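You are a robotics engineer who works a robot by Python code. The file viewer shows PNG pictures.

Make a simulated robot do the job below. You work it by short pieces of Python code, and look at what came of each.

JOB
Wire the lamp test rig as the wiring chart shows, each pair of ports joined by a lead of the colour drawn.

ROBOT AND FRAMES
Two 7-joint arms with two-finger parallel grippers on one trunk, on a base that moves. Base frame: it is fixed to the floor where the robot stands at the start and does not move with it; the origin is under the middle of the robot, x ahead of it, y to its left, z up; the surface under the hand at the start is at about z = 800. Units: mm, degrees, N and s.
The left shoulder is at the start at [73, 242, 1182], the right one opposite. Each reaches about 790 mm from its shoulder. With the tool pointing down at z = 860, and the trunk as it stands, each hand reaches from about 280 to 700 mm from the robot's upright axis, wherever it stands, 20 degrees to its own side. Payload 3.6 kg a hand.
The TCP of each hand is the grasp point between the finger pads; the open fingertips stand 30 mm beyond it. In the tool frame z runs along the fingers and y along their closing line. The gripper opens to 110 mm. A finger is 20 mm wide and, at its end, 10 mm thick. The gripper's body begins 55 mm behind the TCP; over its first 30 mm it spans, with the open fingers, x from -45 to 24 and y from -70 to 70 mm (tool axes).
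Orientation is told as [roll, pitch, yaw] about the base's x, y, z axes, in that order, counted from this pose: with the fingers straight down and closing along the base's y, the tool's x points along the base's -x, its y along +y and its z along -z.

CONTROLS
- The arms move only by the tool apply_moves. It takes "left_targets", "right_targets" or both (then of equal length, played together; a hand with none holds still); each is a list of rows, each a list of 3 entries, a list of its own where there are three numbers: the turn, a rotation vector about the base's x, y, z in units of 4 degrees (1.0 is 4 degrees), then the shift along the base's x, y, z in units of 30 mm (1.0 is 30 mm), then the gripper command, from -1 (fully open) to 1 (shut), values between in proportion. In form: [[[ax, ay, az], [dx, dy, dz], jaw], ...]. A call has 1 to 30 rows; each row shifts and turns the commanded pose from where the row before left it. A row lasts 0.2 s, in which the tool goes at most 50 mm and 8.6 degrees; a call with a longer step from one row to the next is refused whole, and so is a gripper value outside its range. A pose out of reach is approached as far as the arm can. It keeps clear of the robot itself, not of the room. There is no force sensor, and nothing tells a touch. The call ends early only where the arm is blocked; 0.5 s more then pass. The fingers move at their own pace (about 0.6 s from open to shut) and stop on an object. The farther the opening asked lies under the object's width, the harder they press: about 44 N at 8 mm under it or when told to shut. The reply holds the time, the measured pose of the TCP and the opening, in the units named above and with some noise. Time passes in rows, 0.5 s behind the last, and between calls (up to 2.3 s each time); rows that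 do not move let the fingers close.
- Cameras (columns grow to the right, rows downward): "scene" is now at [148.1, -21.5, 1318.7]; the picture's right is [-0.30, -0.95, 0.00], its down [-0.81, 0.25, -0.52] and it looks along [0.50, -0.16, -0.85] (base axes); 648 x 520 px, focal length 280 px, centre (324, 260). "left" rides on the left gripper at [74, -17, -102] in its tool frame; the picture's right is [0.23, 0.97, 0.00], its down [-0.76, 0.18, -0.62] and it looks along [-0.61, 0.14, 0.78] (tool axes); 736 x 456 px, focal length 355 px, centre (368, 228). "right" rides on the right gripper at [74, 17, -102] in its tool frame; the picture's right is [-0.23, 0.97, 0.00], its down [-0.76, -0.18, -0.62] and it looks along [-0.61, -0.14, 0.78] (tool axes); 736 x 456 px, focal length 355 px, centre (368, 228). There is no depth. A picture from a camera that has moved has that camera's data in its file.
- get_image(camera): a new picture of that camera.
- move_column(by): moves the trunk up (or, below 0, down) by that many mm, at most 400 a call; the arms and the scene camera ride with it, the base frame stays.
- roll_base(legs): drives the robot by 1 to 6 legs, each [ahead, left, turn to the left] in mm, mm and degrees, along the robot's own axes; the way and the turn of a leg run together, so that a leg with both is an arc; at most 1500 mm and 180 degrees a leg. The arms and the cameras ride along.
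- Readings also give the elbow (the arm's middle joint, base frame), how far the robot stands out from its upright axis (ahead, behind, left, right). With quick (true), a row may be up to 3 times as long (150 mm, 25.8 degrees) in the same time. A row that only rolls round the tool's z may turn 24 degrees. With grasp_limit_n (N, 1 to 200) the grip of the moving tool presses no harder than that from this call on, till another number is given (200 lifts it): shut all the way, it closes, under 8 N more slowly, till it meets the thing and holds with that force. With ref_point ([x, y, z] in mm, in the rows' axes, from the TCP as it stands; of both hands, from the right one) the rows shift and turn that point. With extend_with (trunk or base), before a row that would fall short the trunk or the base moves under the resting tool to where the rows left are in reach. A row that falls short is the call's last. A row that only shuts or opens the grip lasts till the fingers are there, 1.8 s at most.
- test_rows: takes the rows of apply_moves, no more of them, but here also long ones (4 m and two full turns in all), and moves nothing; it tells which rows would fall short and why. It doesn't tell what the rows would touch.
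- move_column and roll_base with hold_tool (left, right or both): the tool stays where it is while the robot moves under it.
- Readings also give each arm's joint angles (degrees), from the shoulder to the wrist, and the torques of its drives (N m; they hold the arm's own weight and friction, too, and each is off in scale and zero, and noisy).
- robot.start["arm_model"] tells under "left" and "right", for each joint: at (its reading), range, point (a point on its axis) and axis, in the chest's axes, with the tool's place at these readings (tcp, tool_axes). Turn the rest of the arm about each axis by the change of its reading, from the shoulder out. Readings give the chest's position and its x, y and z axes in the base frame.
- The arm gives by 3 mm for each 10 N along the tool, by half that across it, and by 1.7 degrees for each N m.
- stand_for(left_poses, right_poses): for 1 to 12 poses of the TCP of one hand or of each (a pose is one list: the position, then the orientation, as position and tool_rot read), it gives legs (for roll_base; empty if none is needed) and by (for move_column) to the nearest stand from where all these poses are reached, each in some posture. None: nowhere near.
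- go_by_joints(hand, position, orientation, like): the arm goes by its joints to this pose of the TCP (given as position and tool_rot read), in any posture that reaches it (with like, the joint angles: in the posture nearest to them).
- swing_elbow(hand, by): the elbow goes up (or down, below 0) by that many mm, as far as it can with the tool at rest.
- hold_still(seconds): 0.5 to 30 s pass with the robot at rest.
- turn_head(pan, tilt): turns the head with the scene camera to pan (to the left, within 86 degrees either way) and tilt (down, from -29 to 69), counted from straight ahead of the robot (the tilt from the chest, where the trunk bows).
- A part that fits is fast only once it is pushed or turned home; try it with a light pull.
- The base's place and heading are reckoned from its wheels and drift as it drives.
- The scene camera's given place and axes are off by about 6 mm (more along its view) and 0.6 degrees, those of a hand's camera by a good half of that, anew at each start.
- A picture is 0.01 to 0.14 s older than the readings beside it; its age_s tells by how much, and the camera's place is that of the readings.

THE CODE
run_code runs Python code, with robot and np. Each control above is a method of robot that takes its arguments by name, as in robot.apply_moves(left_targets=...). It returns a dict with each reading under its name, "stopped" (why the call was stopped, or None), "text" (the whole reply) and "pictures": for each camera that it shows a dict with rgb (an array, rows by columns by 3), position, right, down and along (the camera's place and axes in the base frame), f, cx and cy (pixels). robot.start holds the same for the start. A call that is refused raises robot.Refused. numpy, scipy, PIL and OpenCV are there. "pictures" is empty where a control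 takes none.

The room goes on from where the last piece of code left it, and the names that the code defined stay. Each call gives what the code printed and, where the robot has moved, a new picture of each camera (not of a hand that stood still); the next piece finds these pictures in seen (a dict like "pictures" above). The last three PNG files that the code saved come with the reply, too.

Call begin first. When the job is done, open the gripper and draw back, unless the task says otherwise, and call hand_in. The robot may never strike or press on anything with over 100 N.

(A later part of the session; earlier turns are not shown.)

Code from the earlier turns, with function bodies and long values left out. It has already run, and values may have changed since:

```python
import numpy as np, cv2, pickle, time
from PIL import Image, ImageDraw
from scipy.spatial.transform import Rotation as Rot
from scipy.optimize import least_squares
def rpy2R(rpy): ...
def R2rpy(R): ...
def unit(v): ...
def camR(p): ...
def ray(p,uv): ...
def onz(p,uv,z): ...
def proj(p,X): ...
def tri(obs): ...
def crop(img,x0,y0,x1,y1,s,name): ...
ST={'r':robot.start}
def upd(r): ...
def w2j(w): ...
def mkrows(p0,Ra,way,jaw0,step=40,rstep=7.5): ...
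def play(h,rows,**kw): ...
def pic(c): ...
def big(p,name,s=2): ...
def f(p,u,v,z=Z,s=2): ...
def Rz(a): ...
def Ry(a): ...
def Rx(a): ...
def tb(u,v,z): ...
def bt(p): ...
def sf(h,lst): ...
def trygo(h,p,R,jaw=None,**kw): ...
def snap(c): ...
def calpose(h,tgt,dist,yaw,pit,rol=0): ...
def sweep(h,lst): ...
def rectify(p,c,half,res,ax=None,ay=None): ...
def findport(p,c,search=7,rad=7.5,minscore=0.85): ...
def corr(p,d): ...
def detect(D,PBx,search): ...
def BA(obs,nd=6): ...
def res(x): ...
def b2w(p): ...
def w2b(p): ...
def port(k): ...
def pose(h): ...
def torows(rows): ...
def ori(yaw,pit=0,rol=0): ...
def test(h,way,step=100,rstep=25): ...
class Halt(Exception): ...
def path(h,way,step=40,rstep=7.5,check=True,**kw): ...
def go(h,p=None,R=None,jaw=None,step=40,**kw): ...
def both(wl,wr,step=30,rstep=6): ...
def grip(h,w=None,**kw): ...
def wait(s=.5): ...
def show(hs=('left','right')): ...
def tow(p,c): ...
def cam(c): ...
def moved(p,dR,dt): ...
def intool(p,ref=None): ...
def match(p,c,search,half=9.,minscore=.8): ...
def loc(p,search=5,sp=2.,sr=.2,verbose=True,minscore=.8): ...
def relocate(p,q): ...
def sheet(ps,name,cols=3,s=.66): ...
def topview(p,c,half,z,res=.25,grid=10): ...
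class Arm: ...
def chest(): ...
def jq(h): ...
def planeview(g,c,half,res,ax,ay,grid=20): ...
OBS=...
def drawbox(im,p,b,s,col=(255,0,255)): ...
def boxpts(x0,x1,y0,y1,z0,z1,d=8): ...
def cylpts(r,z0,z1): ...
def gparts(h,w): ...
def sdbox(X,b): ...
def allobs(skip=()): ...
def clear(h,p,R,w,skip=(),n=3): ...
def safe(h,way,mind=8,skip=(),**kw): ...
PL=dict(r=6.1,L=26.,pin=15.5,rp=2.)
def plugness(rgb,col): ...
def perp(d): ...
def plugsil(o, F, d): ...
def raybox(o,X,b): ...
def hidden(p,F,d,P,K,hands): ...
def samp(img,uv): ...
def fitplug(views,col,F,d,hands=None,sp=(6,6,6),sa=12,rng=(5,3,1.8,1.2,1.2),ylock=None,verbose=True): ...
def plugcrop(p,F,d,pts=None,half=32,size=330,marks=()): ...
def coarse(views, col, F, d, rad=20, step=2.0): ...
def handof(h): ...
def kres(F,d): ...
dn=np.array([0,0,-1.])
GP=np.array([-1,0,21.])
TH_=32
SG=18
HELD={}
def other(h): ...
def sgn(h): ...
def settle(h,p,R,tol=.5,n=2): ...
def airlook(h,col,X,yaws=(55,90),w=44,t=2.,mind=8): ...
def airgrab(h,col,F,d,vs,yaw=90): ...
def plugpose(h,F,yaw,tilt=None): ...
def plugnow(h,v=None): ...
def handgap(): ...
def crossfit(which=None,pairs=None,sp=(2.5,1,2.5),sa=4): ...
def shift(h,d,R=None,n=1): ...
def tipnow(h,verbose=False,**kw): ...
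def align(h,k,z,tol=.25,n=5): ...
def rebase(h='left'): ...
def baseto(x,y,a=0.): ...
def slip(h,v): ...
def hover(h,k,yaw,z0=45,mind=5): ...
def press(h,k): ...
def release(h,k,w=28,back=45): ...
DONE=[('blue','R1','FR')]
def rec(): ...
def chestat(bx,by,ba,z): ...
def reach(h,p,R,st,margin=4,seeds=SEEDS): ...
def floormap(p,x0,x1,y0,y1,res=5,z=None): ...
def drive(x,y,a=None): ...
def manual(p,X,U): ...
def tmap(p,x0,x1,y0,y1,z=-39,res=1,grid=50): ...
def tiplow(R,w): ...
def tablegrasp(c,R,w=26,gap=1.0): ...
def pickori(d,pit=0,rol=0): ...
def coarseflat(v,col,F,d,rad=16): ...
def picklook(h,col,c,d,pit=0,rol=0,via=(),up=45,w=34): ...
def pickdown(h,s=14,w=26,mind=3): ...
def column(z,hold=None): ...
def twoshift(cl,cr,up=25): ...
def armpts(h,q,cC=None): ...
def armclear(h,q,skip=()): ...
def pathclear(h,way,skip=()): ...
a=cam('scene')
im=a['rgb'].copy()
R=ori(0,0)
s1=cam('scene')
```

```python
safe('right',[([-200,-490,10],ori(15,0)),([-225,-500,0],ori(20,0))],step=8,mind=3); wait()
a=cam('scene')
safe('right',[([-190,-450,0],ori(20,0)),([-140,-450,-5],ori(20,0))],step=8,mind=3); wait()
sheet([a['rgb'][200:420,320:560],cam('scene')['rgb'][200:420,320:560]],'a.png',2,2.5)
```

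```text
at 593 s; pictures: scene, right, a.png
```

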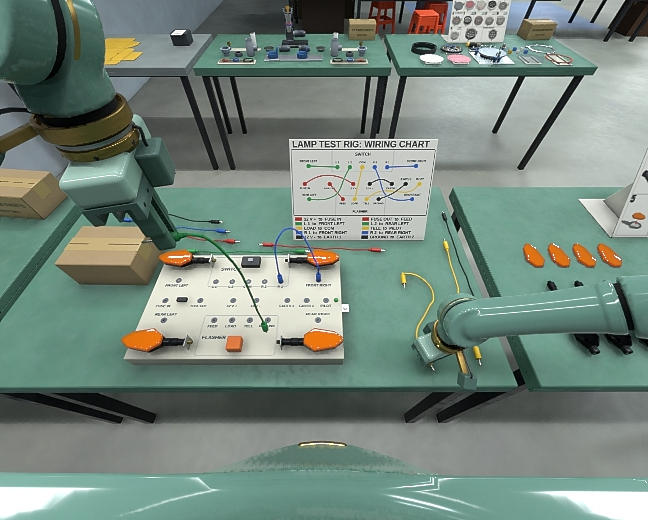

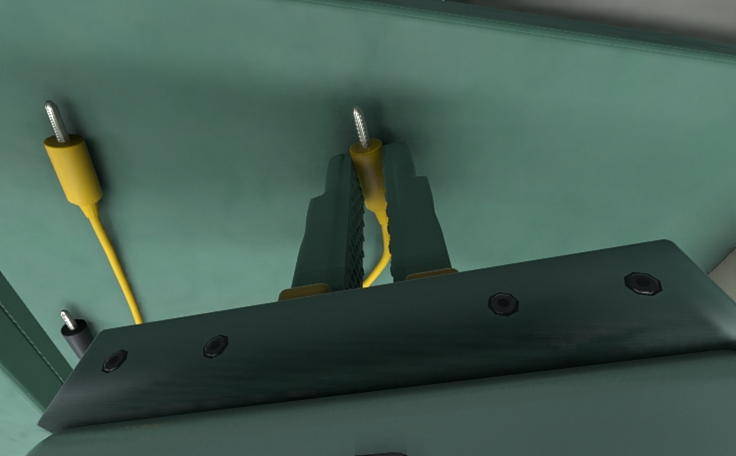

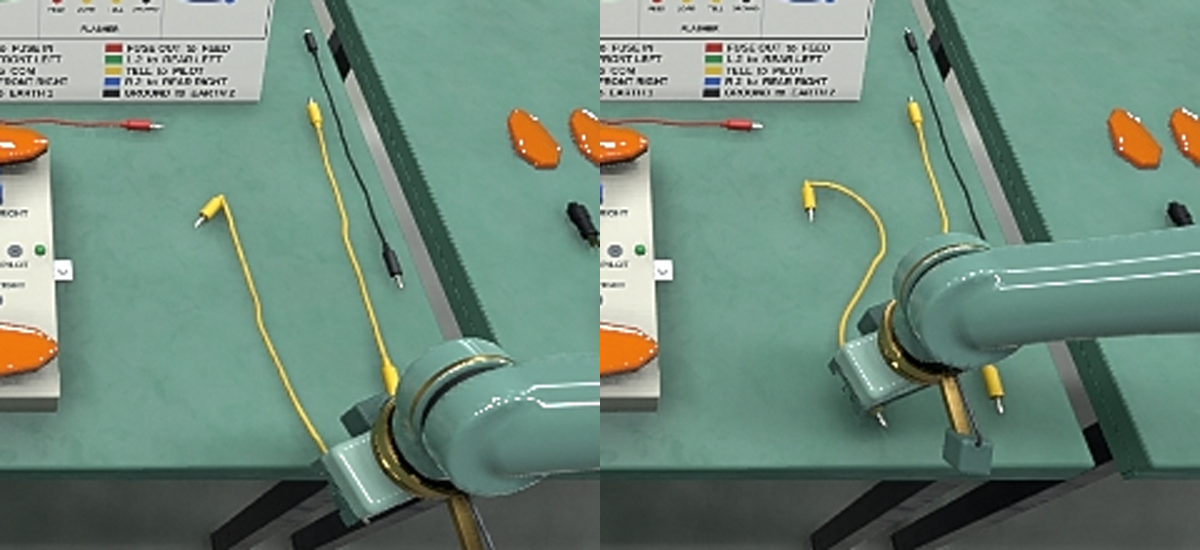

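```python
safe('right',[([-200,-450,-3],ori(12,0))],step=10,mind=3)
baseto(-574,-199,-.7); wait(); a=cam('scene')
safe('right',[([-220,-450,-8],ori(10,0)),([-140,-450,-8],ori(10,0))],step=8,mind=3); wait()
sheet([a['rgb'][180:400,320:560],cam('scene')['rgb'][180:400,320:560]],'a.png',2,2.5); show()
```

```text
left [-222.3   -6.7  398.5] [  0.   -0.5 -76.4] w 10.7 q [117, 51, -99, 124, 144, -109, 32] elb [-333.  261.  580.]
right [-140.9 -449.1   -8.1] [ 0.  -0.  10.1] w 10.6 q [69, 35, -114, 77, 91, -58, 58] elb [-296. -600.  374.]
t 603.3 base [-572. -205.] -0.3 chest z 1338.2
at 603 s; pictures: scene, right, left, a.png
```

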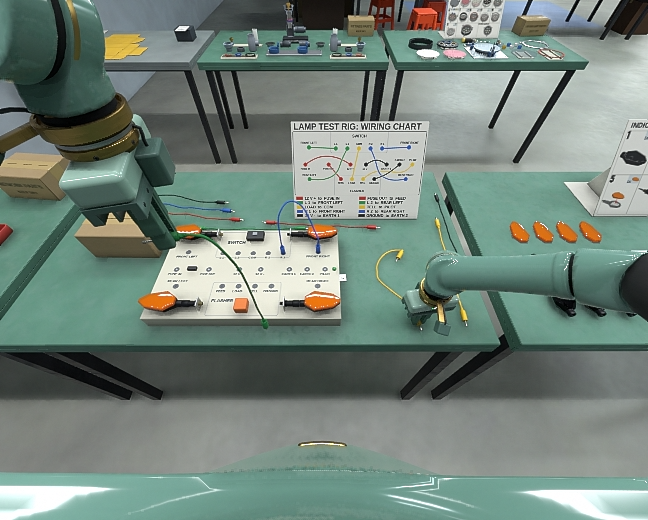

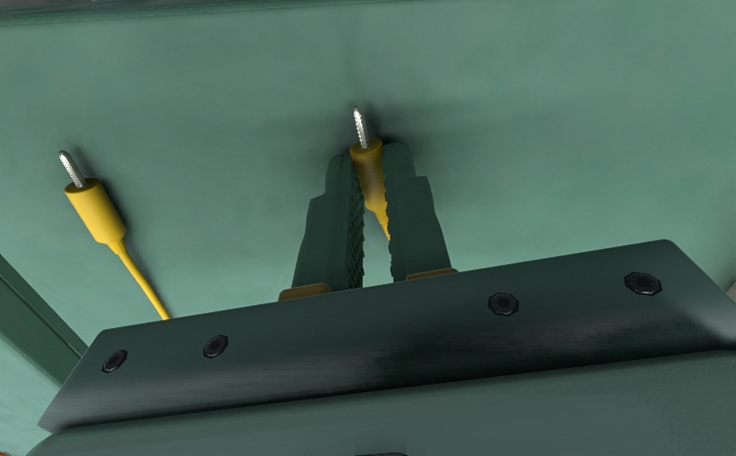

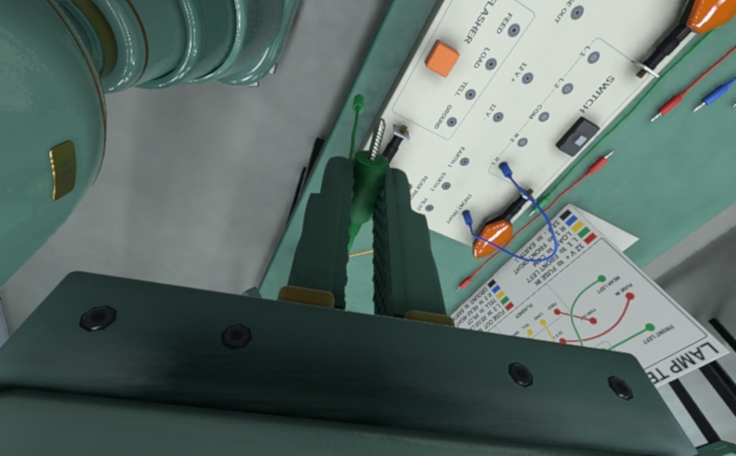

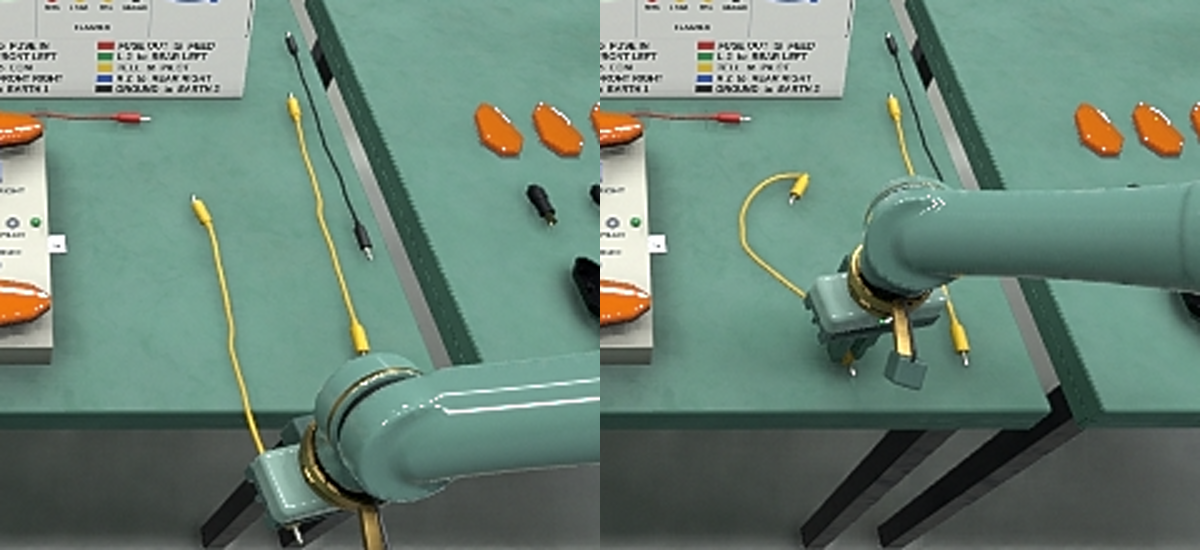

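```python
safe('right',[([-110,-440,150],ori(20,0)),([-90,-430,370],ori(31,0))],step=15,mind=3)
safe('left',[([-260,40,410],None)],step=15)
baseto(-450,-205,0); wait(1)
safe('right',[([95,-345,370],ori(31,0))],step=10); wait(4)
safe('right',[([95,-345,305],None)],step=8); a=cam('scene')
safe('right',[([20,-385,235],None),([-80,-440,130],None),([-150,-480,20],None),([-160,-486,-8],None)],step=10,mind=3); wait()
sheet([a['rgb'][200:420,320:560],cam('scene')['rgb'][200:420,320:560]],'a.png',2,2.5); show()
```

```text
left [-135.    39.3  411.1] [  0.   -0.6 -76.2] w 10.7 q [122, 62, -99, 132, 149, -114, 31] elb [-263.  300.  573.]
right [-159.7 -485.3   -8.9] [ 0.   0.1 31.2] w 10.6 q [66, 52, -122, 107, 65, -57, 58] elb [-235. -679.  388.]
t 635.1 base [-451. -204.] -0.4 chest z 1338.5
at 635 s; pictures: scene, right, left, a.png
```

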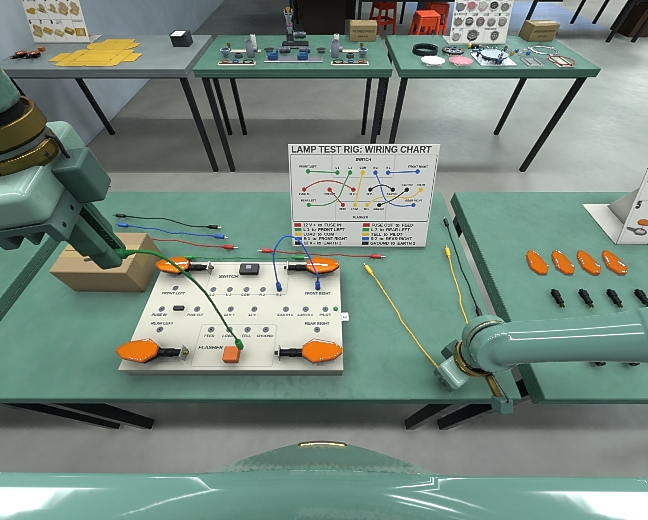

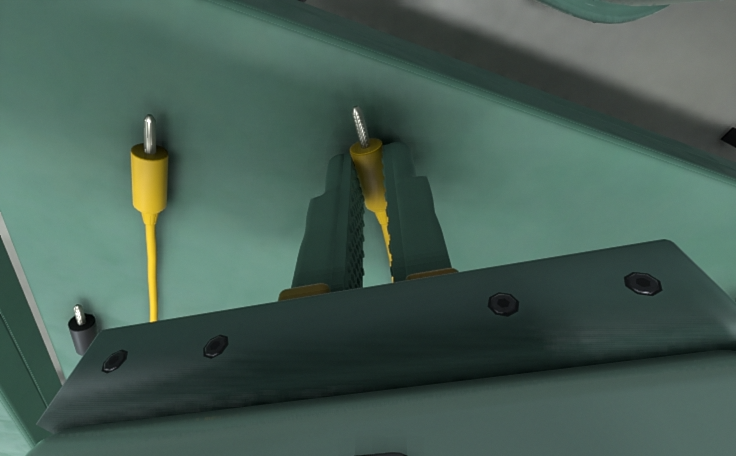

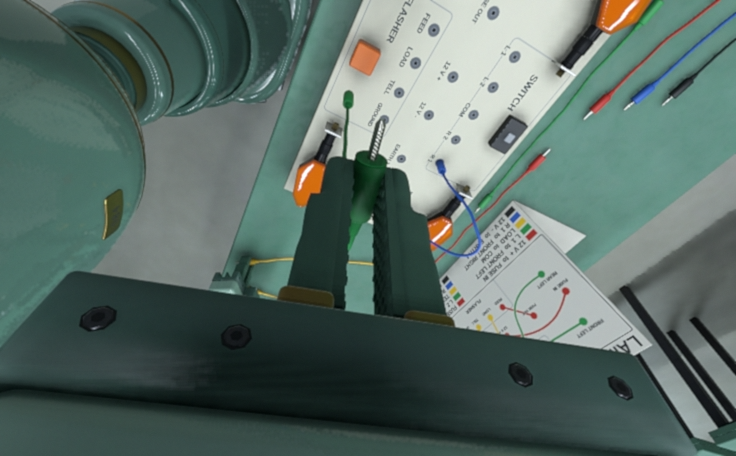

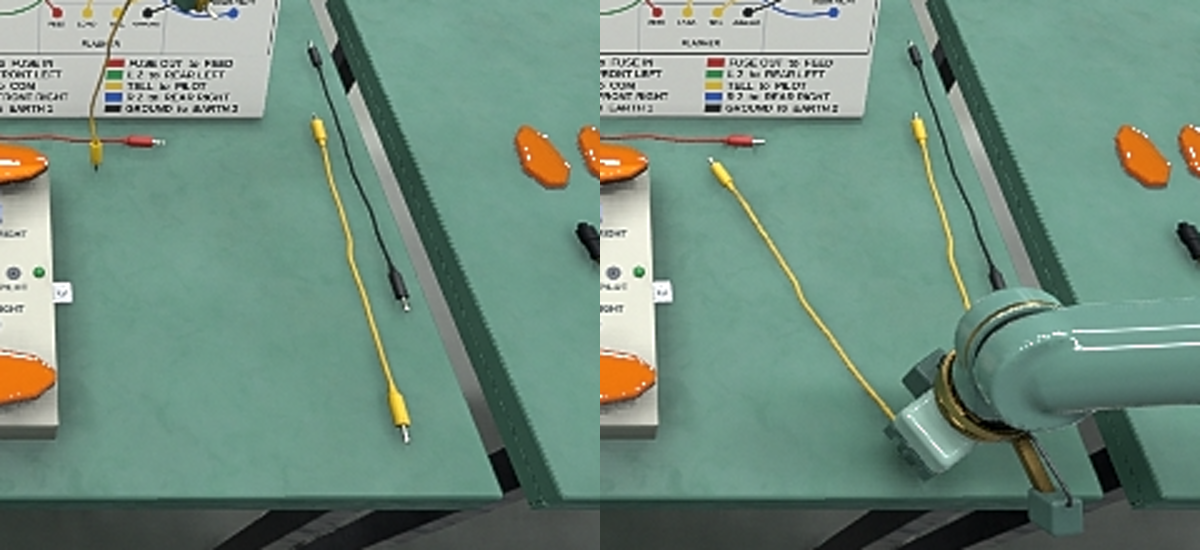

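```python
lib12=r'''
XH=-150.; YH=0.
def M(h,p): return np.array([p[0]+XH,YH-sgn(h)*p[1],p[2]],float)   # p given for the left side
def O(h,yaw,pit): return ori(sgn(h)*yaw,pit)
def station():
    baseto(-560,YH,0); column(1380)
def airlook(h,col,X,yaws=(50,92),w=44,t=3.,mind=8,rad=30):
    vs=[];hs=[]
    for i,y in enumerate(yaws):
        R=ori(sgn(h)*y,-TH_); safe(h,[(X-R@GP-R[:,2]*75,R,w2j(w))],mind=mind); wait(t if i==0 else .5)
        vs.append(loc(cam(h),verbose=False)); hs.append([handof(h)])
    F=coarse(vs,col,X+13*dn,dn,rad=rad,step=2.5)
    F,d=fitplug(vs,col,F,dn,hs)
    R=ori(sgn(h)*yaws[0],-TH_)
    AIR[h]=(col,F,d,vs)
    return [plugcrop(v,F,d) for v in vs]
AIR={}
def airgrab(h,yaw=90):
    col,F,d,vs=AIR[h]
    R=ori(sgn(h)*yaw,-TH_); R=Rot.from_rotvec(np.cross(dn,d)).as_matrix()@R
    p=F-d*SG-R@GP-vs[-1]['dx'][:3]
    safe(h,[(p-R[:,2]*50,R),(p,R,None,12)]); shift(h,p-pose(h)[0]); wait()
    dt=np.array([np.sin(np.radians(TH_)),0,np.cos(np.radians(TH_))]); Ft=GP+SG*dt
    v=cam(h); F1,d1=fitplug([intool(v)],col,Ft,dt,[[(np.zeros(3),np.eye(3),44)]],sp=(4,4,4),sa=3,verbose=False); print('before closing',F1-Ft)
    if np.linalg.norm(F1-Ft)>7:
        sheet([plugcrop(intool(v),F1,d1)],'a.png',1,1); raise Halt('plug not in place')
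    w=grip(h); v3=cam(h); print('width',w)
    if not 10<w<12.6: raise Halt('bad grip')
    F1[1]=.35
    Ft,dt=fitplug([intool(v3)],col,F1,dt,[[(np.zeros(3),np.eye(3),w)]],sp=(1.5,.5,1.5),sa=2,rng=(3,2,1.5,1.2),verbose=False)
    HELD[h]=dict(col=col,F=Ft,d=dt)
    return [plugcrop(intool(v3),Ft,dt)]
def hang(A,col,z=420):
    safe(A,[(M(A,(0,85,z)),O(A,90,-8))],step=12); wait(4)
    return airlook(other(A),col,M(A,(-3,5,z-331)))
def swap(A,col):
    B=other(A); w={}
    w[A]=[(M(A,(-10,170,330)),O(A,90,-30)),(M(A,(0,110,200)),O(A,90,-60)),(M(A,(0,45,125)),O(A,90,-60))]
    w[B]=[(M(B,(-10,60,220)),O(B,88,-25)),(M(B,(0,60,340)),O(B,90,-10)),(M(B,(0,60,375)),O(B,90,-10))]
    for h in w:
        c=pathclear(h,w[h])
        if c[0]<8: raise Halt('clearance %s'%(c,))
    for i in range(3): both([w['left'][i]],[w['right'][i]],step=20,rstep=5)
    grip(A,44); safe(A,[(M(A,(0,100,155)),O(A,90,-50))],step=15); wait(3)
    return airlook(A,col,M(A,(-3,10,106)))
def measure(x=-135,z=75):
    pl=plugpose('left',[x,YH+45,z],-50); pr=plugpose('right',[x,YH-45,z],50)
    w={}
    for h,pp in(('left',pl),('right',pr)):
        hi=pose(h)[0][2]>250
        w[h]=[(M(h,(0,90,240)),O(h,70,-25)) if hi else (M(h,(0,80,135)),O(h,72,-32)),pp]
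        c=pathclear(h,w[h])
        if c[0]<8: raise Halt('clearance %s'%(c,))
    for i in range(2): both([w['left'][i]],[w['right'][i]],step=20,rstep=5)
    return crossfit()
'''
open('lib12.py','w').write(lib12); exec(lib12)
p,R=pose('right'); go('right',[p[0],p[1],-13],step=5); grip('right',26)
safe('right',[([-160,-486,120],None,None,20),([-160,-440,220],ori(60,-20))],mind=1)
station(); q=rebase('left')
ims=hang('left','green'); sheet(ims,'a.png',4,1); show()
```

```text
loc left n 23 med px 0.03 d [ 2.25 -2.    0.06 -0.07  0.01  0.02] sd [1.59 1.72 1.34]
coarse [0.  7.5 7.5] score 0.93
plug F [-153.91   12.66   85.49] d [-0.01  0.04 -1.  ] n [[24, 10, 6, 11, 1], [24, 8, 6, 11, 1]] med 0.18 sd [0.08 0.15 0.16 0.51 0.3 ]
left [-151.4   85.1  421.7] [ -0.2  -8.  -90. ] w 10.7 q [102, 33, -89, 108, 135, -104, 18] elb [-250.  382.  582.]
right [-150.7  -44.6  171.7] [  0.2 -32.1  91.9] w 43.6 q [60, 33, -85, 97, 97, -62, -17] elb [-290. -391.  392.]
t 659.4 base [-555.   -2.] -0.5 chest z 1378.4
at 659 s; pictures: scene, right, left, a.png
```

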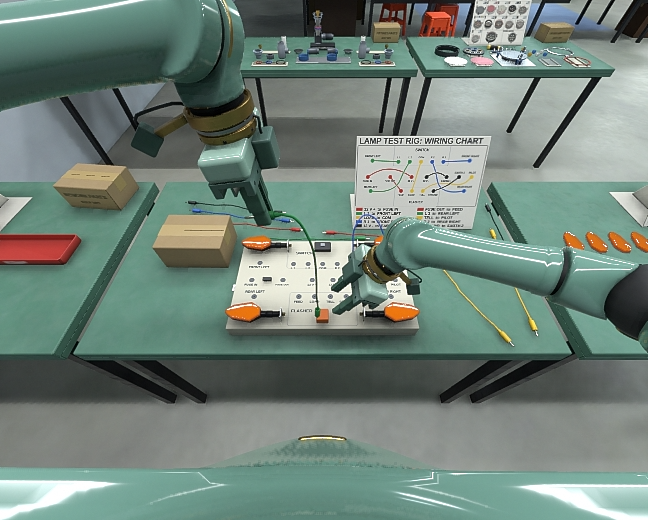

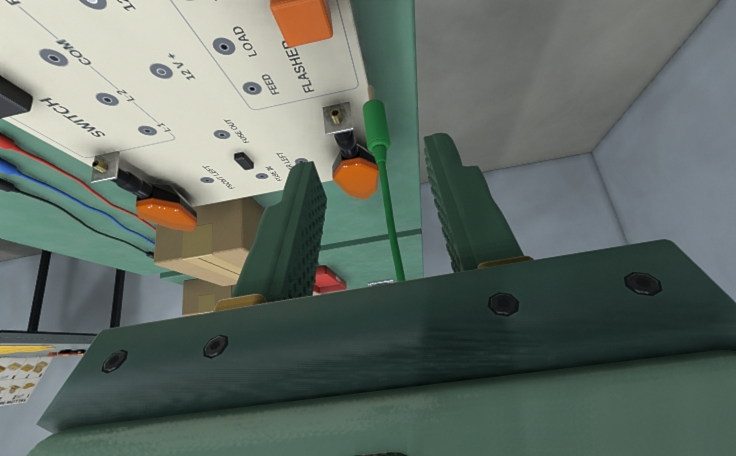

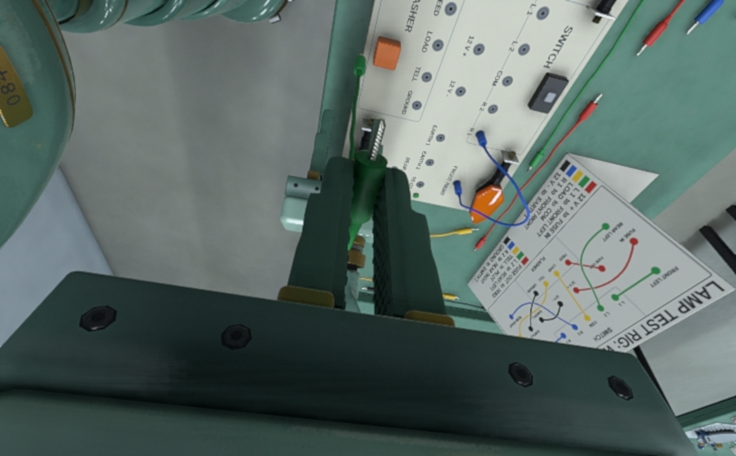

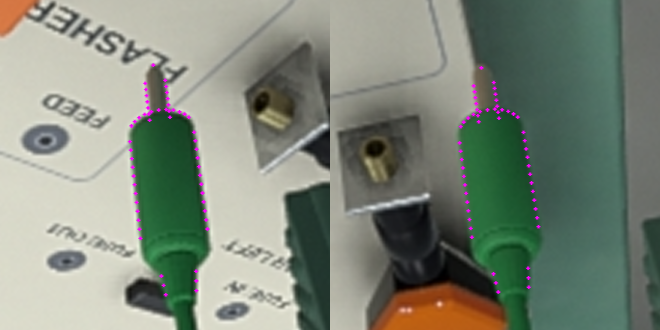

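```python
ims=airgrab('right'); ims+=swap('left','green'); sheet(ims,'a.png',4,1); show()
```

```text
before closing [ 4.57  0.97 -6.18]
Traceback (most recent call last):
  File "code66", line 2, in <module>
    ims=airgrab('right'); ims+=swap('left','green'); sheet(ims,'a.png',4,1); show()
Halt: plug not in place
at 662 s; pictures: scene, right, a.png
```

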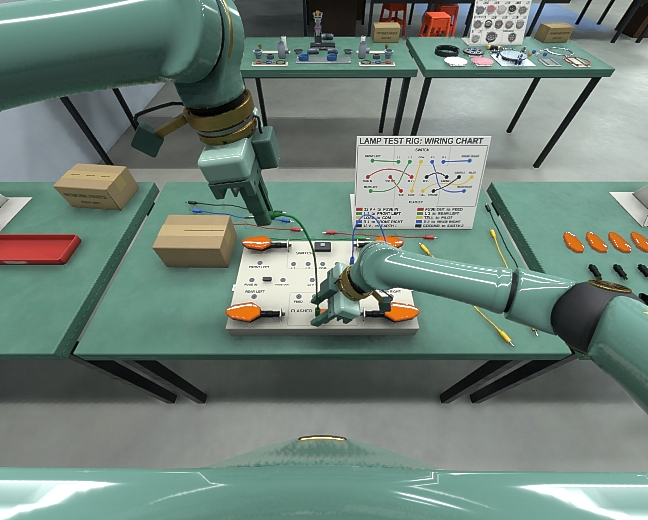

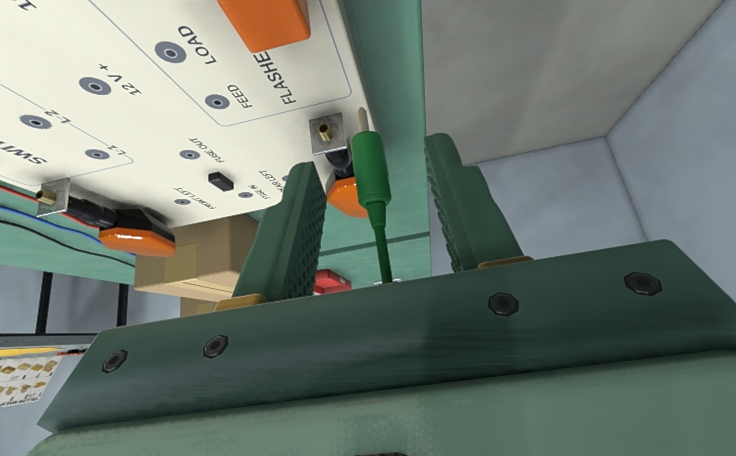

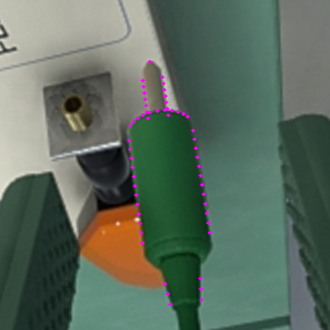

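```python
col,F0,d0,vs=AIR['right']; print('was',F0,[ (v['n'],v['dx']) for v in vs])
for i in range(4):
    wait(.5); v=loc(cam('right'),verbose=False); F,d=fitplug([v],'green',F0,d0,[[handof('right')]],sp=(9,9,9),sa=3)
print(v['dx'],v['tp'],pose('right')[0])
vl=loc(cam('left')); vsn=cam('scene')
F,d=fitplug([v]+vs,'green',F0,d0)
F,d=fitplug([v,vl],'green',F0,d0)
dt=np.array([np.sin(np.radians(TH_)),0,np.cos(np.radians(TH_))]); print('nominal in world',v['tp']+v['tR']@(GP+SG*dt))
sheet([plugcrop(x,F0,d0) for x in (v,vl,vsn)],'a.png',4,1)
```

```text
was [-153.91   12.66   85.49] [(32, array([ 0.36, -0.79,  0.9 ,  0.02,  0.06, -0.11])), (23, array([ 0.36, -1.95,  0.34, -0.02,  0.05,  0.03]))]
plug F [-154.01    7.61   88.62] d [-0.01  0.04 -1.  ] n [[24, 10, 6, 11, 1]] med 0.26 sd [0.11 0.99 0.66 0.85 0.25]
plug F [-154.01    7.49   88.69] d [-0.01  0.04 -1.  ] n [[24, 10, 6, 11, 1]] med 0.31 sd [0.11 0.99 0.66 0.81 0.25]
plug F [-154.01    7.64   88.61] d [-0.01  0.04 -1.  ] n [[24, 10, 6, 11, 1]] med 0.26 sd [0.12 1.03 0.69 0.81 0.25]
plug F [-154.04    7.49   88.73] d [-0.01  0.05 -1.  ] n [[24, 10, 6, 11, 1]] med 0.26 sd [0.11 1.01 0.67 0.81 0.25]
[ 1.39 -0.94  2.08  0.08  0.01  0.05] [-152.53    1.29  120.93] [-152.69    0.62  120.82]
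loc left n 34 med px 0.03 d [ 0.67  0.78 -0.21 -0.08  0.03 -0.04] sd [0.82 0.64 0.54]
plug F [-153.78   12.79   85.3 ] d [-0.01  0.04 -1.  ] n [[24, 10, 6, 11, 1], [24, 10, 6, 11, 1], [24, 8, 6, 11, 1]] med 0.31 sd [0.06 0.14 0.1  0.47 0.22]
plug F [-153.68   11.27   86.88] d [ 0.    0.17 -0.98] n [[24, 8, 6, 11, 0], [24, 2, 3, 11, 1]] med 0.26 sd [0.07 0.15 0.13 1.6  0.28]
nominal in world [-153.01   14.76   86.2 ]
at 664 s; pictures: scene, a.png
```

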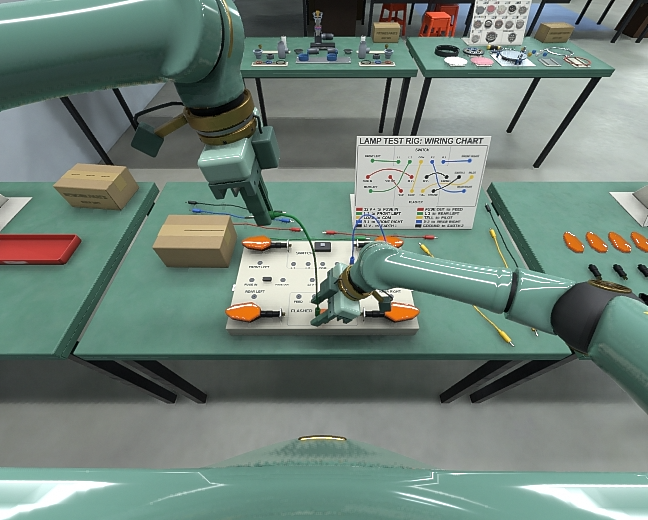

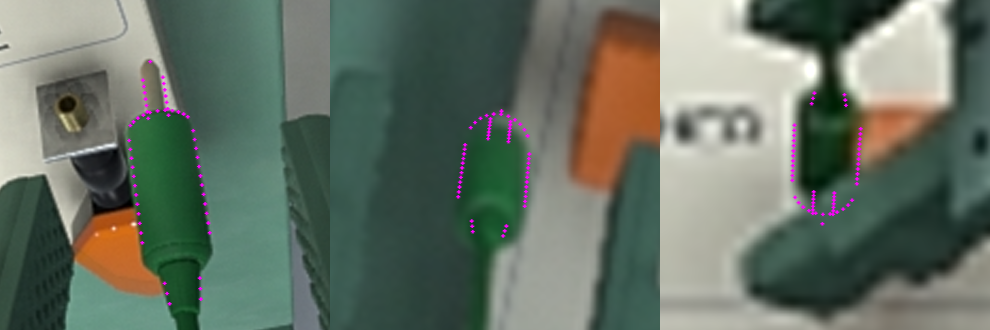

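```python
PL['r']=6.45
lib13=r'''
def airclose(h):
    col,F,d,vs=AIR[h]
    dt=np.array([np.sin(np.radians(TH_)),0,np.cos(np.radians(TH_))]); Ft=GP+SG*dt
    for i in range(2):
        v=loc(cam(h),verbose=False); e=F-(v['tp']+v['tR']@Ft)
        if np.linalg.norm(e)<1.2: break
        if np.linalg.norm(e)>8: raise Halt('far off %s'%e)
        shift(h,e); wait()
    v=cam(h); F1,d1=fitplug([intool(v)],col,Ft,dt,[[(np.zeros(3),np.eye(3),44)]],sp=(3,3,3),sa=3,verbose=False); print('before closing',F1-Ft)
    if np.linalg.norm(F1-Ft)>7:
        sheet([plugcrop(intool(v),F1,d1)],'a.png',1,1); raise Halt('plug not in place')
    w=grip(h); v3=cam(h); print('width',w)
    if not 10<w<12.6: raise Halt('bad grip')
    F1=(F1+Ft)/2; F1[1]=.35
    Ft,dt=fitplug([intool(v3)],col,F1,dt,[[(np.zeros(3),np.eye(3),w)]],sp=(1.,.5,1.),sa=2,rng=(3,2,1.5,1.2),verbose=False)
    HELD[h]=dict(col=col,F=Ft,d=dt)
    return [plugcrop(intool(v3),Ft,dt)]
def airgrab(h,yaw=90):
    col,F,d,vs=AIR[h]
    R=ori(sgn(h)*yaw,-TH_); R=Rot.from_rotvec(np.cross(dn,d)).as_matrix()@R
    p=F-d*SG-R@GP-vs[-1]['dx'][:3]
    safe(h,[(p-R[:,2]*50,R),(p,R,None,12)]); wait()
    return airclose(h)
'''
open('lib13.py','w').write(lib13); exec(lib13)
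ims=airclose('right'); ims+=swap('left','green'); sheet(ims,'a.png',4,1); show()
```

```text
before closing [ 0.77  0.59 -2.34]
width 10.8
coarse [ 2.5  5.  -5. ] score 0.90
plug F [-150.38   13.11   91.2 ] d [-0.01 -0.18 -0.98] n [[24, 6, 6, 11, 1], [24, 6, 5, 11, 1]] med 0.48 sd [0.15 0.2  0.28 0.49 0.4 ]
left [-151.    60.3  187.7] [ -0.1 -32.1 -92.1] w 43.9 q [60, 37, -82, 101, 99, -65, -17] elb [-297.  405.  398.]
right [-149.7  -59.6  373.4] [  0.4 -10.1  89.9] w 10.8 q [95, 28, -90, 106, 126, -98, 17] elb [-240. -367.  550.]
t 683.4 base [-555.   -2.] -0.5 chest z 1380.4
at 683 s; pictures: scene, right, left, a.png
```

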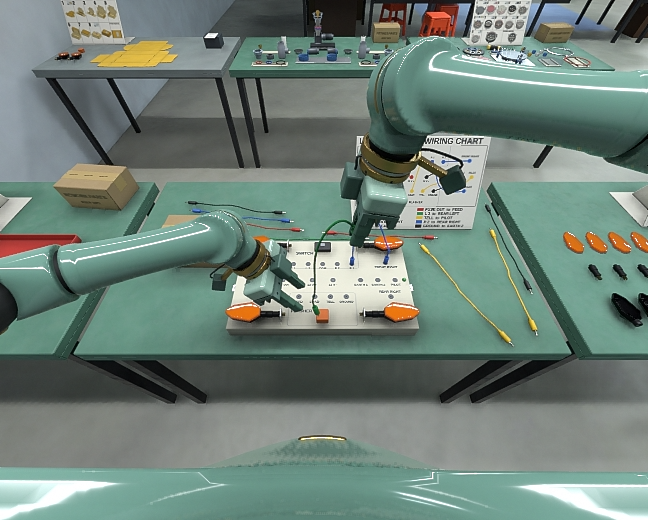

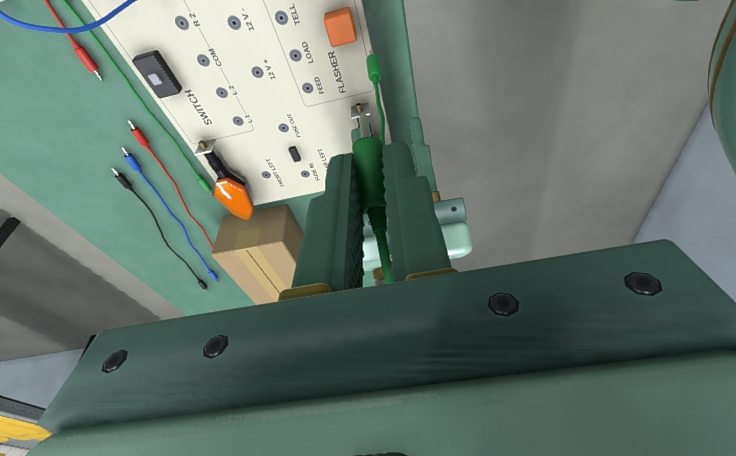

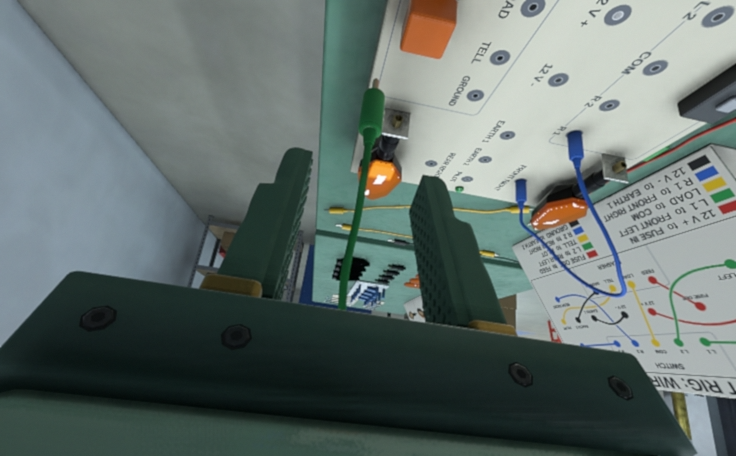

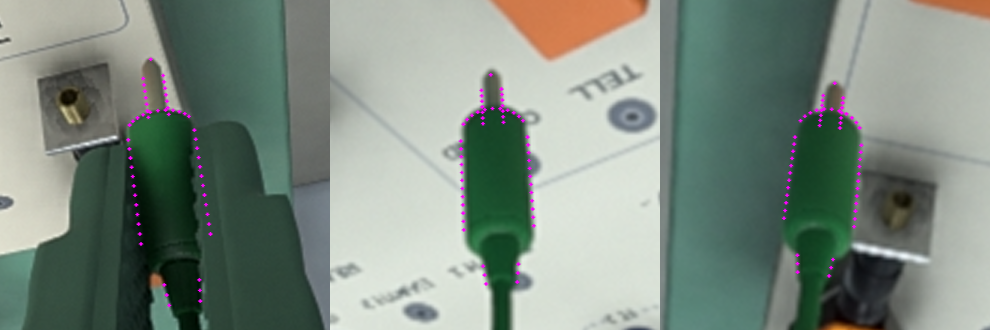

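```python
ims=airgrab('left'); ims=measure(); sheet(ims,'a.png',4,1); show()
```

```text
before closing [-2.14  0.9   4.98]
width 10.6
loc left n 24 med px 0.03 d [ 0.11 -0.15 -0.37  0.   -0.01 -0.1 ] sd [0.1  0.13 0.15]
loc right n 22 med px 0.04 d [ 1.74 -0.74  0.46 -0.02 -0.03  0.01] sd [0.11 0.14 0.13]
plug F [ 8.9   0.55 33.96] d [0.54 0.   0.84] n [[0, 10, 3, 11, 1], [4, 12, 3, 10, 1]] med 0.18 sd [0.08 0.08 0.09 0.29 0.42]
right tip [17.61  0.59 47.61] theta 32.5
plug F [ 7.33  0.34 37.74] d [0.53 0.01 0.85] n [[0, 10, 3, 11, 1], [10, 12, 4, 11, 1]] med 0.25 sd [0.08 0.09 0.08 0.3  0.37]
left tip [15.84  0.42 51.52] theta 31.7
left [-144.7   56.5  108.3] [ -0.4 -31.9 -49.7] w 10.6 q [42, 33, -78, 102, 53, -61, 38] elb [-337.  384.  326.]
right [-142.8  -53.3  110.5] [ -1.  -33.3  50.7] w 10.8 q [49, 32, -87, 101, 50, -56, 43] elb [-322. -386.  348.]
t 691.6 base [-555.   -2.] -0.5 chest z 1380.1
at 692 s; pictures: scene, right, left, a.png
```

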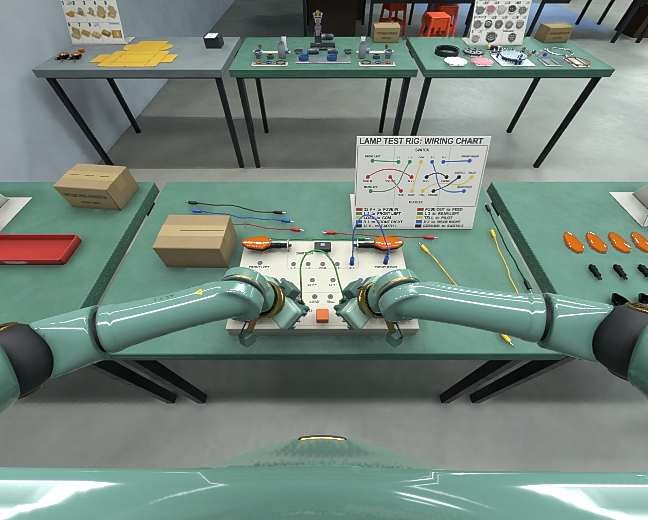

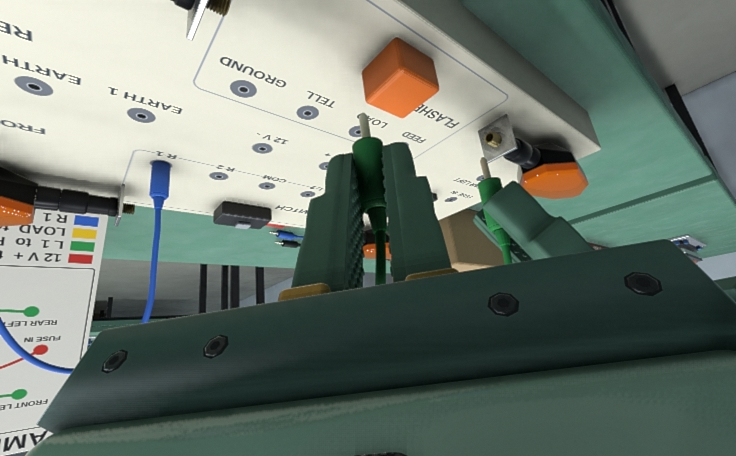

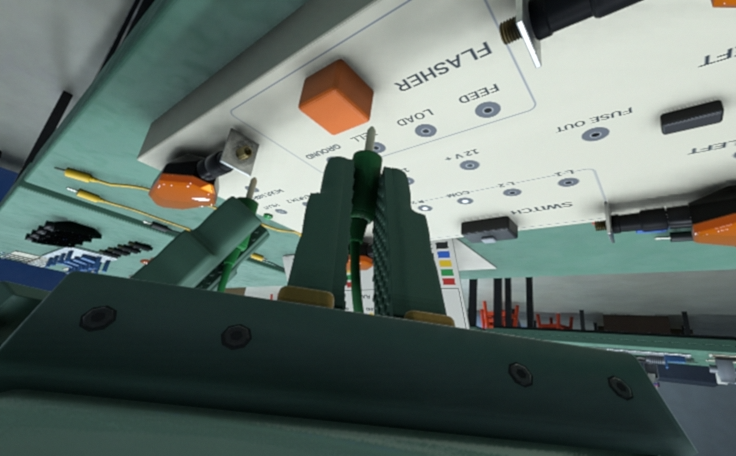

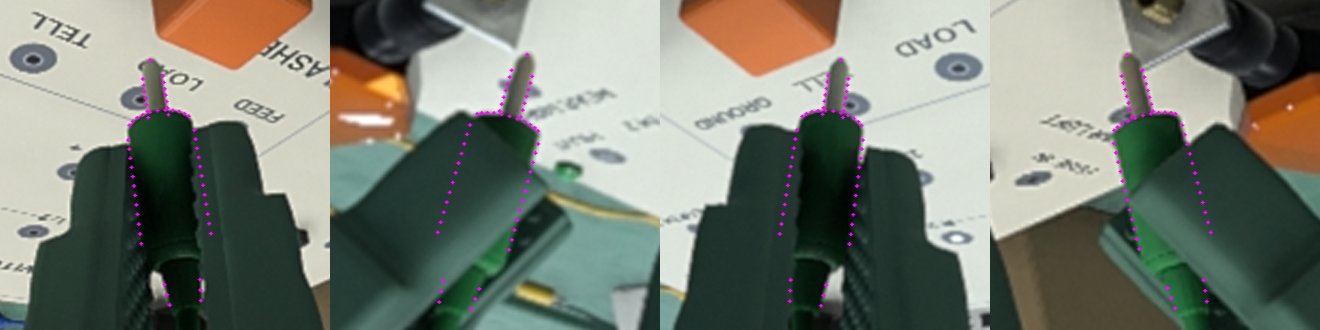

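```python
lib14=r'''
from scipy.spatial import cKDTree
_AR={}
def arch(a,b):
    if (a,b) not in _AR:
        A,B=port(a),port(b); D=np.linalg.norm(B-A); n=30; ds=292/n
        def res(th):
            t=np.r_[0,th,np.pi]; return np.r_[np.diff(t),(np.sin(th).sum()*ds-D)*2,np.cos(th).sum()*ds*2]
        th=least_squares(res,np.linspace(0,np.pi,n)).x
        u=np.r_[0,0,np.cumsum(np.sin(th))*ds,D]; z=np.r_[28,38,38+np.cumsum(np.cos(th))*ds,28]
        _AR[a,b]=A+u[:,None]*(B-A)/D+z[:,None]*[0,0,1.]
    return _AR[a,b]
TB=dict(body=[(-24,24,-57,57,-100,-55),(-45,-24,-18,18,-95,-60)],wrist=[(-33,33,-33,33,-140,-100),(-42,42,-42,42,-232,-140)],finger=[(-11,11,-28,28,-55,30)])
def soft(h,p,R,done=None,n=3):
    out=[]; s=sgn(h)
    for c,a,b in (DONE if done is None else done):
        X=(arch(a,b)-p)@R
        for nm,bs in list(TB.items())+[('cam',[(66,102,s*19-16,s*19+16,-132,-98),(33,80,s*10-12,s*10+12,-142,-112)])]:
            out.append((round(float(min(sdbox(X,bb).min() for bb in bs))),nm,a+'-'+b))
    return sorted(out)[:n]
def above(h,k,yaw,z): return plugpose(h,port(k)+[0,0,z],yaw)
def together(wl,wr,mind=8,step=20):
    for h,w in(('left',wl),('right',wr)):
        c=pathclear(h,w)
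        if c[0]<mind: raise Halt('clearance %s %s'%(h,c))
    for a,b in zip(wl,wr): both([a],[b],step=step,rstep=5)
def hover(h,k,yaw,z0=30,mind=5):
    p,R=above(h,k,yaw,PL['pin']+9)
    c=clear(h,*above(h,k,yaw,0),30,skip=('rig','table')); print('clear at seat',c,soft(h,*above(h,k,yaw,0)))
    if c[0][0]<2: raise Halt('clearance')
    safe(h,[(p+[0,0,z0],R,None,20),(p,R,None,10)],mind=mind); wait()
    v=align(h,k,3.5,tol=.4)
    return [plugcrop(v,*plugnow(h,v),marks=[port(k)])]
def align(h,k,z,tol=.4,n=6):
    T=port(k)+[0,0,z]
    for i in range(n):
        t,d,v=tipnow(h); e=T-t
        if v['n']<3: raise Halt('no localisation')
        if np.hypot(*e[:2])<tol and abs(e[2])<1.: break
        if i<n-1: shift(h,e*(1 if i==0 else .75)); wait()
    print(' align',k,'tries',i+1,'err',e,'tilt',np.degrees(d[:2]),'n',v['n'],'sd',v['sd'])
    return v
'''
open('lib14.py','w').write(lib14); exec(lib14)
print(arch('R1','FR')[:,2].max())
baseto(-465,140); rebase()
together([above('left','FL',-55,60)],[plugpose('right',port('L1')+[0,-10,70],50)])
ims=hover('left','FL',-55); sheet(ims,'a.png',4,1)
```

```text
155.8719938975475
loc left n 27 med px 0.05 d [-0.26  0.4   0.94 -0.09  0.11 -0.04] sd [0.14 0.07 0.12]
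clear at seat [(6.6, 'body', 'box'), (6.6, 'finger', 'lampFL'), (29.9, 'finger', 'fuse')] [(253, 'finger', 'R1-FR'), (267, 'body', 'R1-FR'), (295, 'wrist', 'R1-FR')]
 align FL tries 3 err [ 0.   -0.05  0.32] tilt [0.26 0.36] n 13 sd [0.11 0.1  0.13]
at 699 s; pictures: scene, right, left, a.png
```

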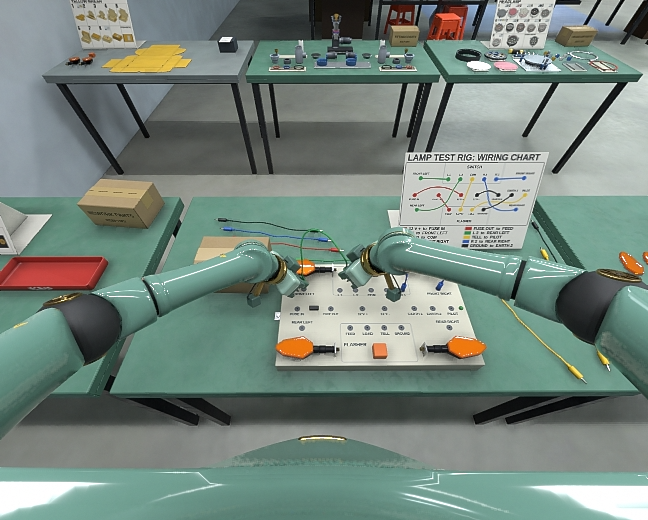

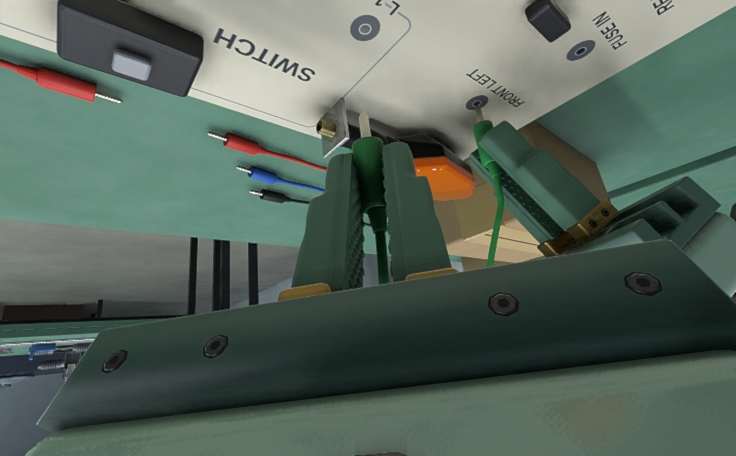

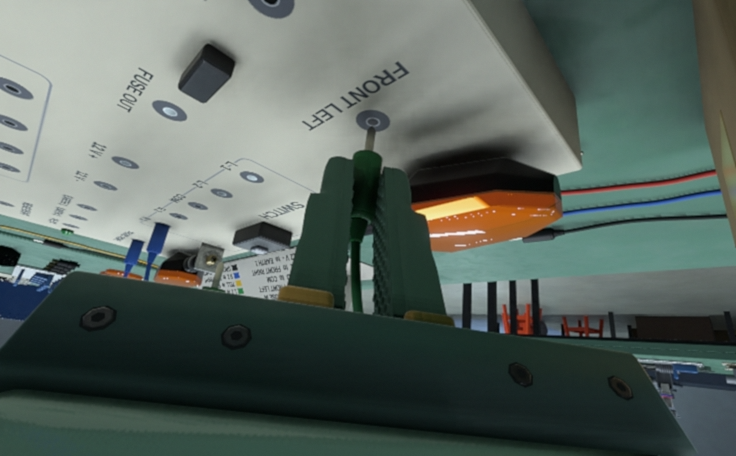

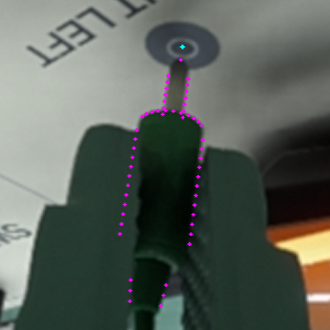

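```python
def retreat(h,d=70):
    p,R=pose(h); safe(h,[(p-R[:,2]*d,R)],step=20,mind=3)
ims=press('left','FL')[-1:]; ims+=release('left','FL'); retreat('left')
ims+=hover('right','L1',50); sheet(ims,'a.png',4,1)
```

```text
cmd -3.2 tip [ 0.2   0.03 -2.36] n 13
  cmd -9.2 tip [-0.17  0.4  -8.88] n 11
  cmd -21.5 tip [ -0.07   0.28 -15.76] n 9
  cmd -23.5 tip [ -0.04   0.32 -15.79] n 8
  cmd -14.8 tip [ -0.09   0.3  -15.82] n 8
  cmd -19.8 tip [ -0.09   0.32 -15.77] n 8
plug F [ 62.29 189.89  -0.03] d [-0.03  0.03 -1.  ] n [[24, 4, 6, 7, 1], [24, 2, 6, 5, 1]] med 0.25 sd [0.2  0.22 0.24 0.8  0.7 ]
clear at seat [(30.4, 'finger', 'stemFL'), (43.9, 'finger', 'switch'), (54.0, 'finger', 'fuse')] [(74, 'body', 'R1-FR'), (75, 'wrist', 'R1-FR'), (109, 'cam', 'R1-FR')]
 align L1 tries 6 err [-0.52  0.52 -0.55] tilt [-0.25  0.11] n 16 sd [0.09 0.05 0.07]
at 717 s; pictures: scene, right, left, a.png
```

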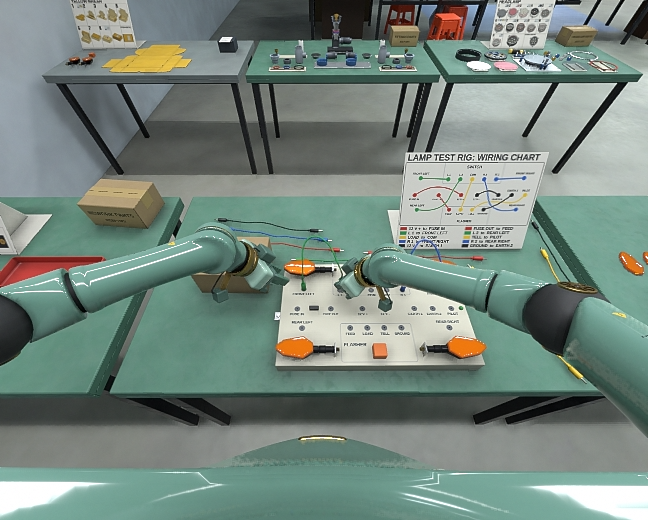

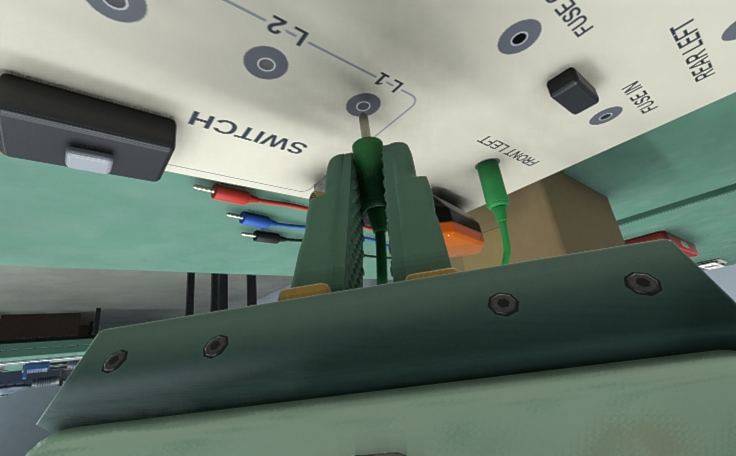

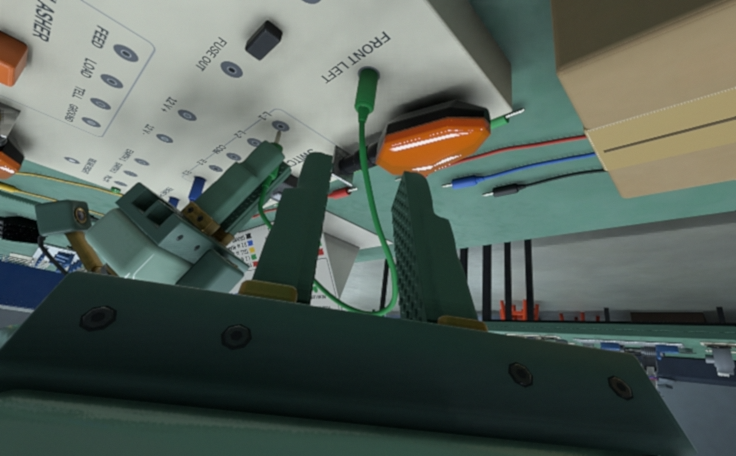

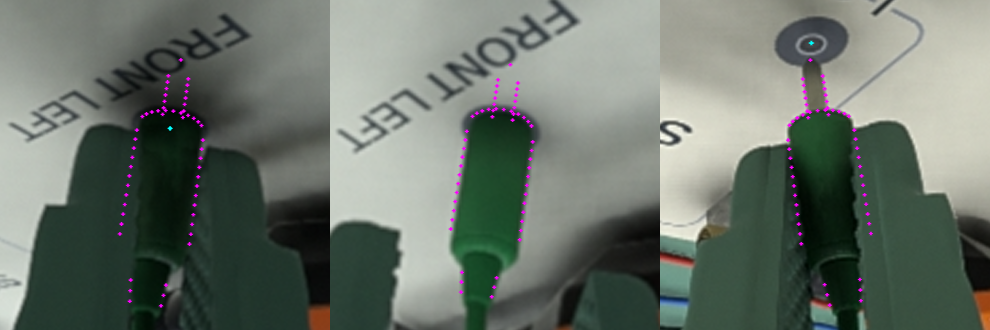

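```python
ims=press('right','L1')[-1:]; ims+=release('right','L1'); retreat('right')
DONE.append(('green','L1','FL'))
def park(z=290):
    bx,by=b2w([*ST['r']['robot x, y, heading'][:2],0])[:2]
    for h in('left','right'):
        p,R=pose(h); safe(h,[(p+[-25,0,45],R),([bx+350,by-sgn(h)*230,z],O(h,60,-15))],step=30)
park(); sheet(ims,'a.png',4,1); show()
```

```text
cmd -3.2 tip [-0.18  0.05 -2.94] n 17
  cmd -9.2 tip [ 0.18  0.14 -8.97] n 14
  cmd -21.5 tip [  0.22   0.18 -16.17] n 15
  cmd -23.5 tip [  0.22   0.2  -16.17] n 15
  cmd -15.2 tip [  0.16   0.14 -16.16] n 15
  cmd -20.2 tip [  0.19   0.18 -16.16] n 15
plug F [58.22 87.97 -0.79] d [-0.01 -0.02 -1.  ] n [[24, 0, 6, 11, 1], [24, 0, 6, 10, 0]] med 0.27 sd [0.19 0.17 0.21 0.56 0.56]
left [-111.2  367.   289.4] [ -0.1 -15.4 -59.9] w 27.7 q [68, 67, -77, 131, 103, -88, 30] elb [-289.  655.  481.]
right [-108.5  -95.9  290. ] [ -0.4 -15.3  60. ] w 27.6 q [78, 67, -88, 130, 102, -83, 27] elb [-292. -381.  502.]
t 732.8 base [-461.  136.] -0.1 chest z 1379.4
at 733 s; pictures: scene, right, left, a.png
```

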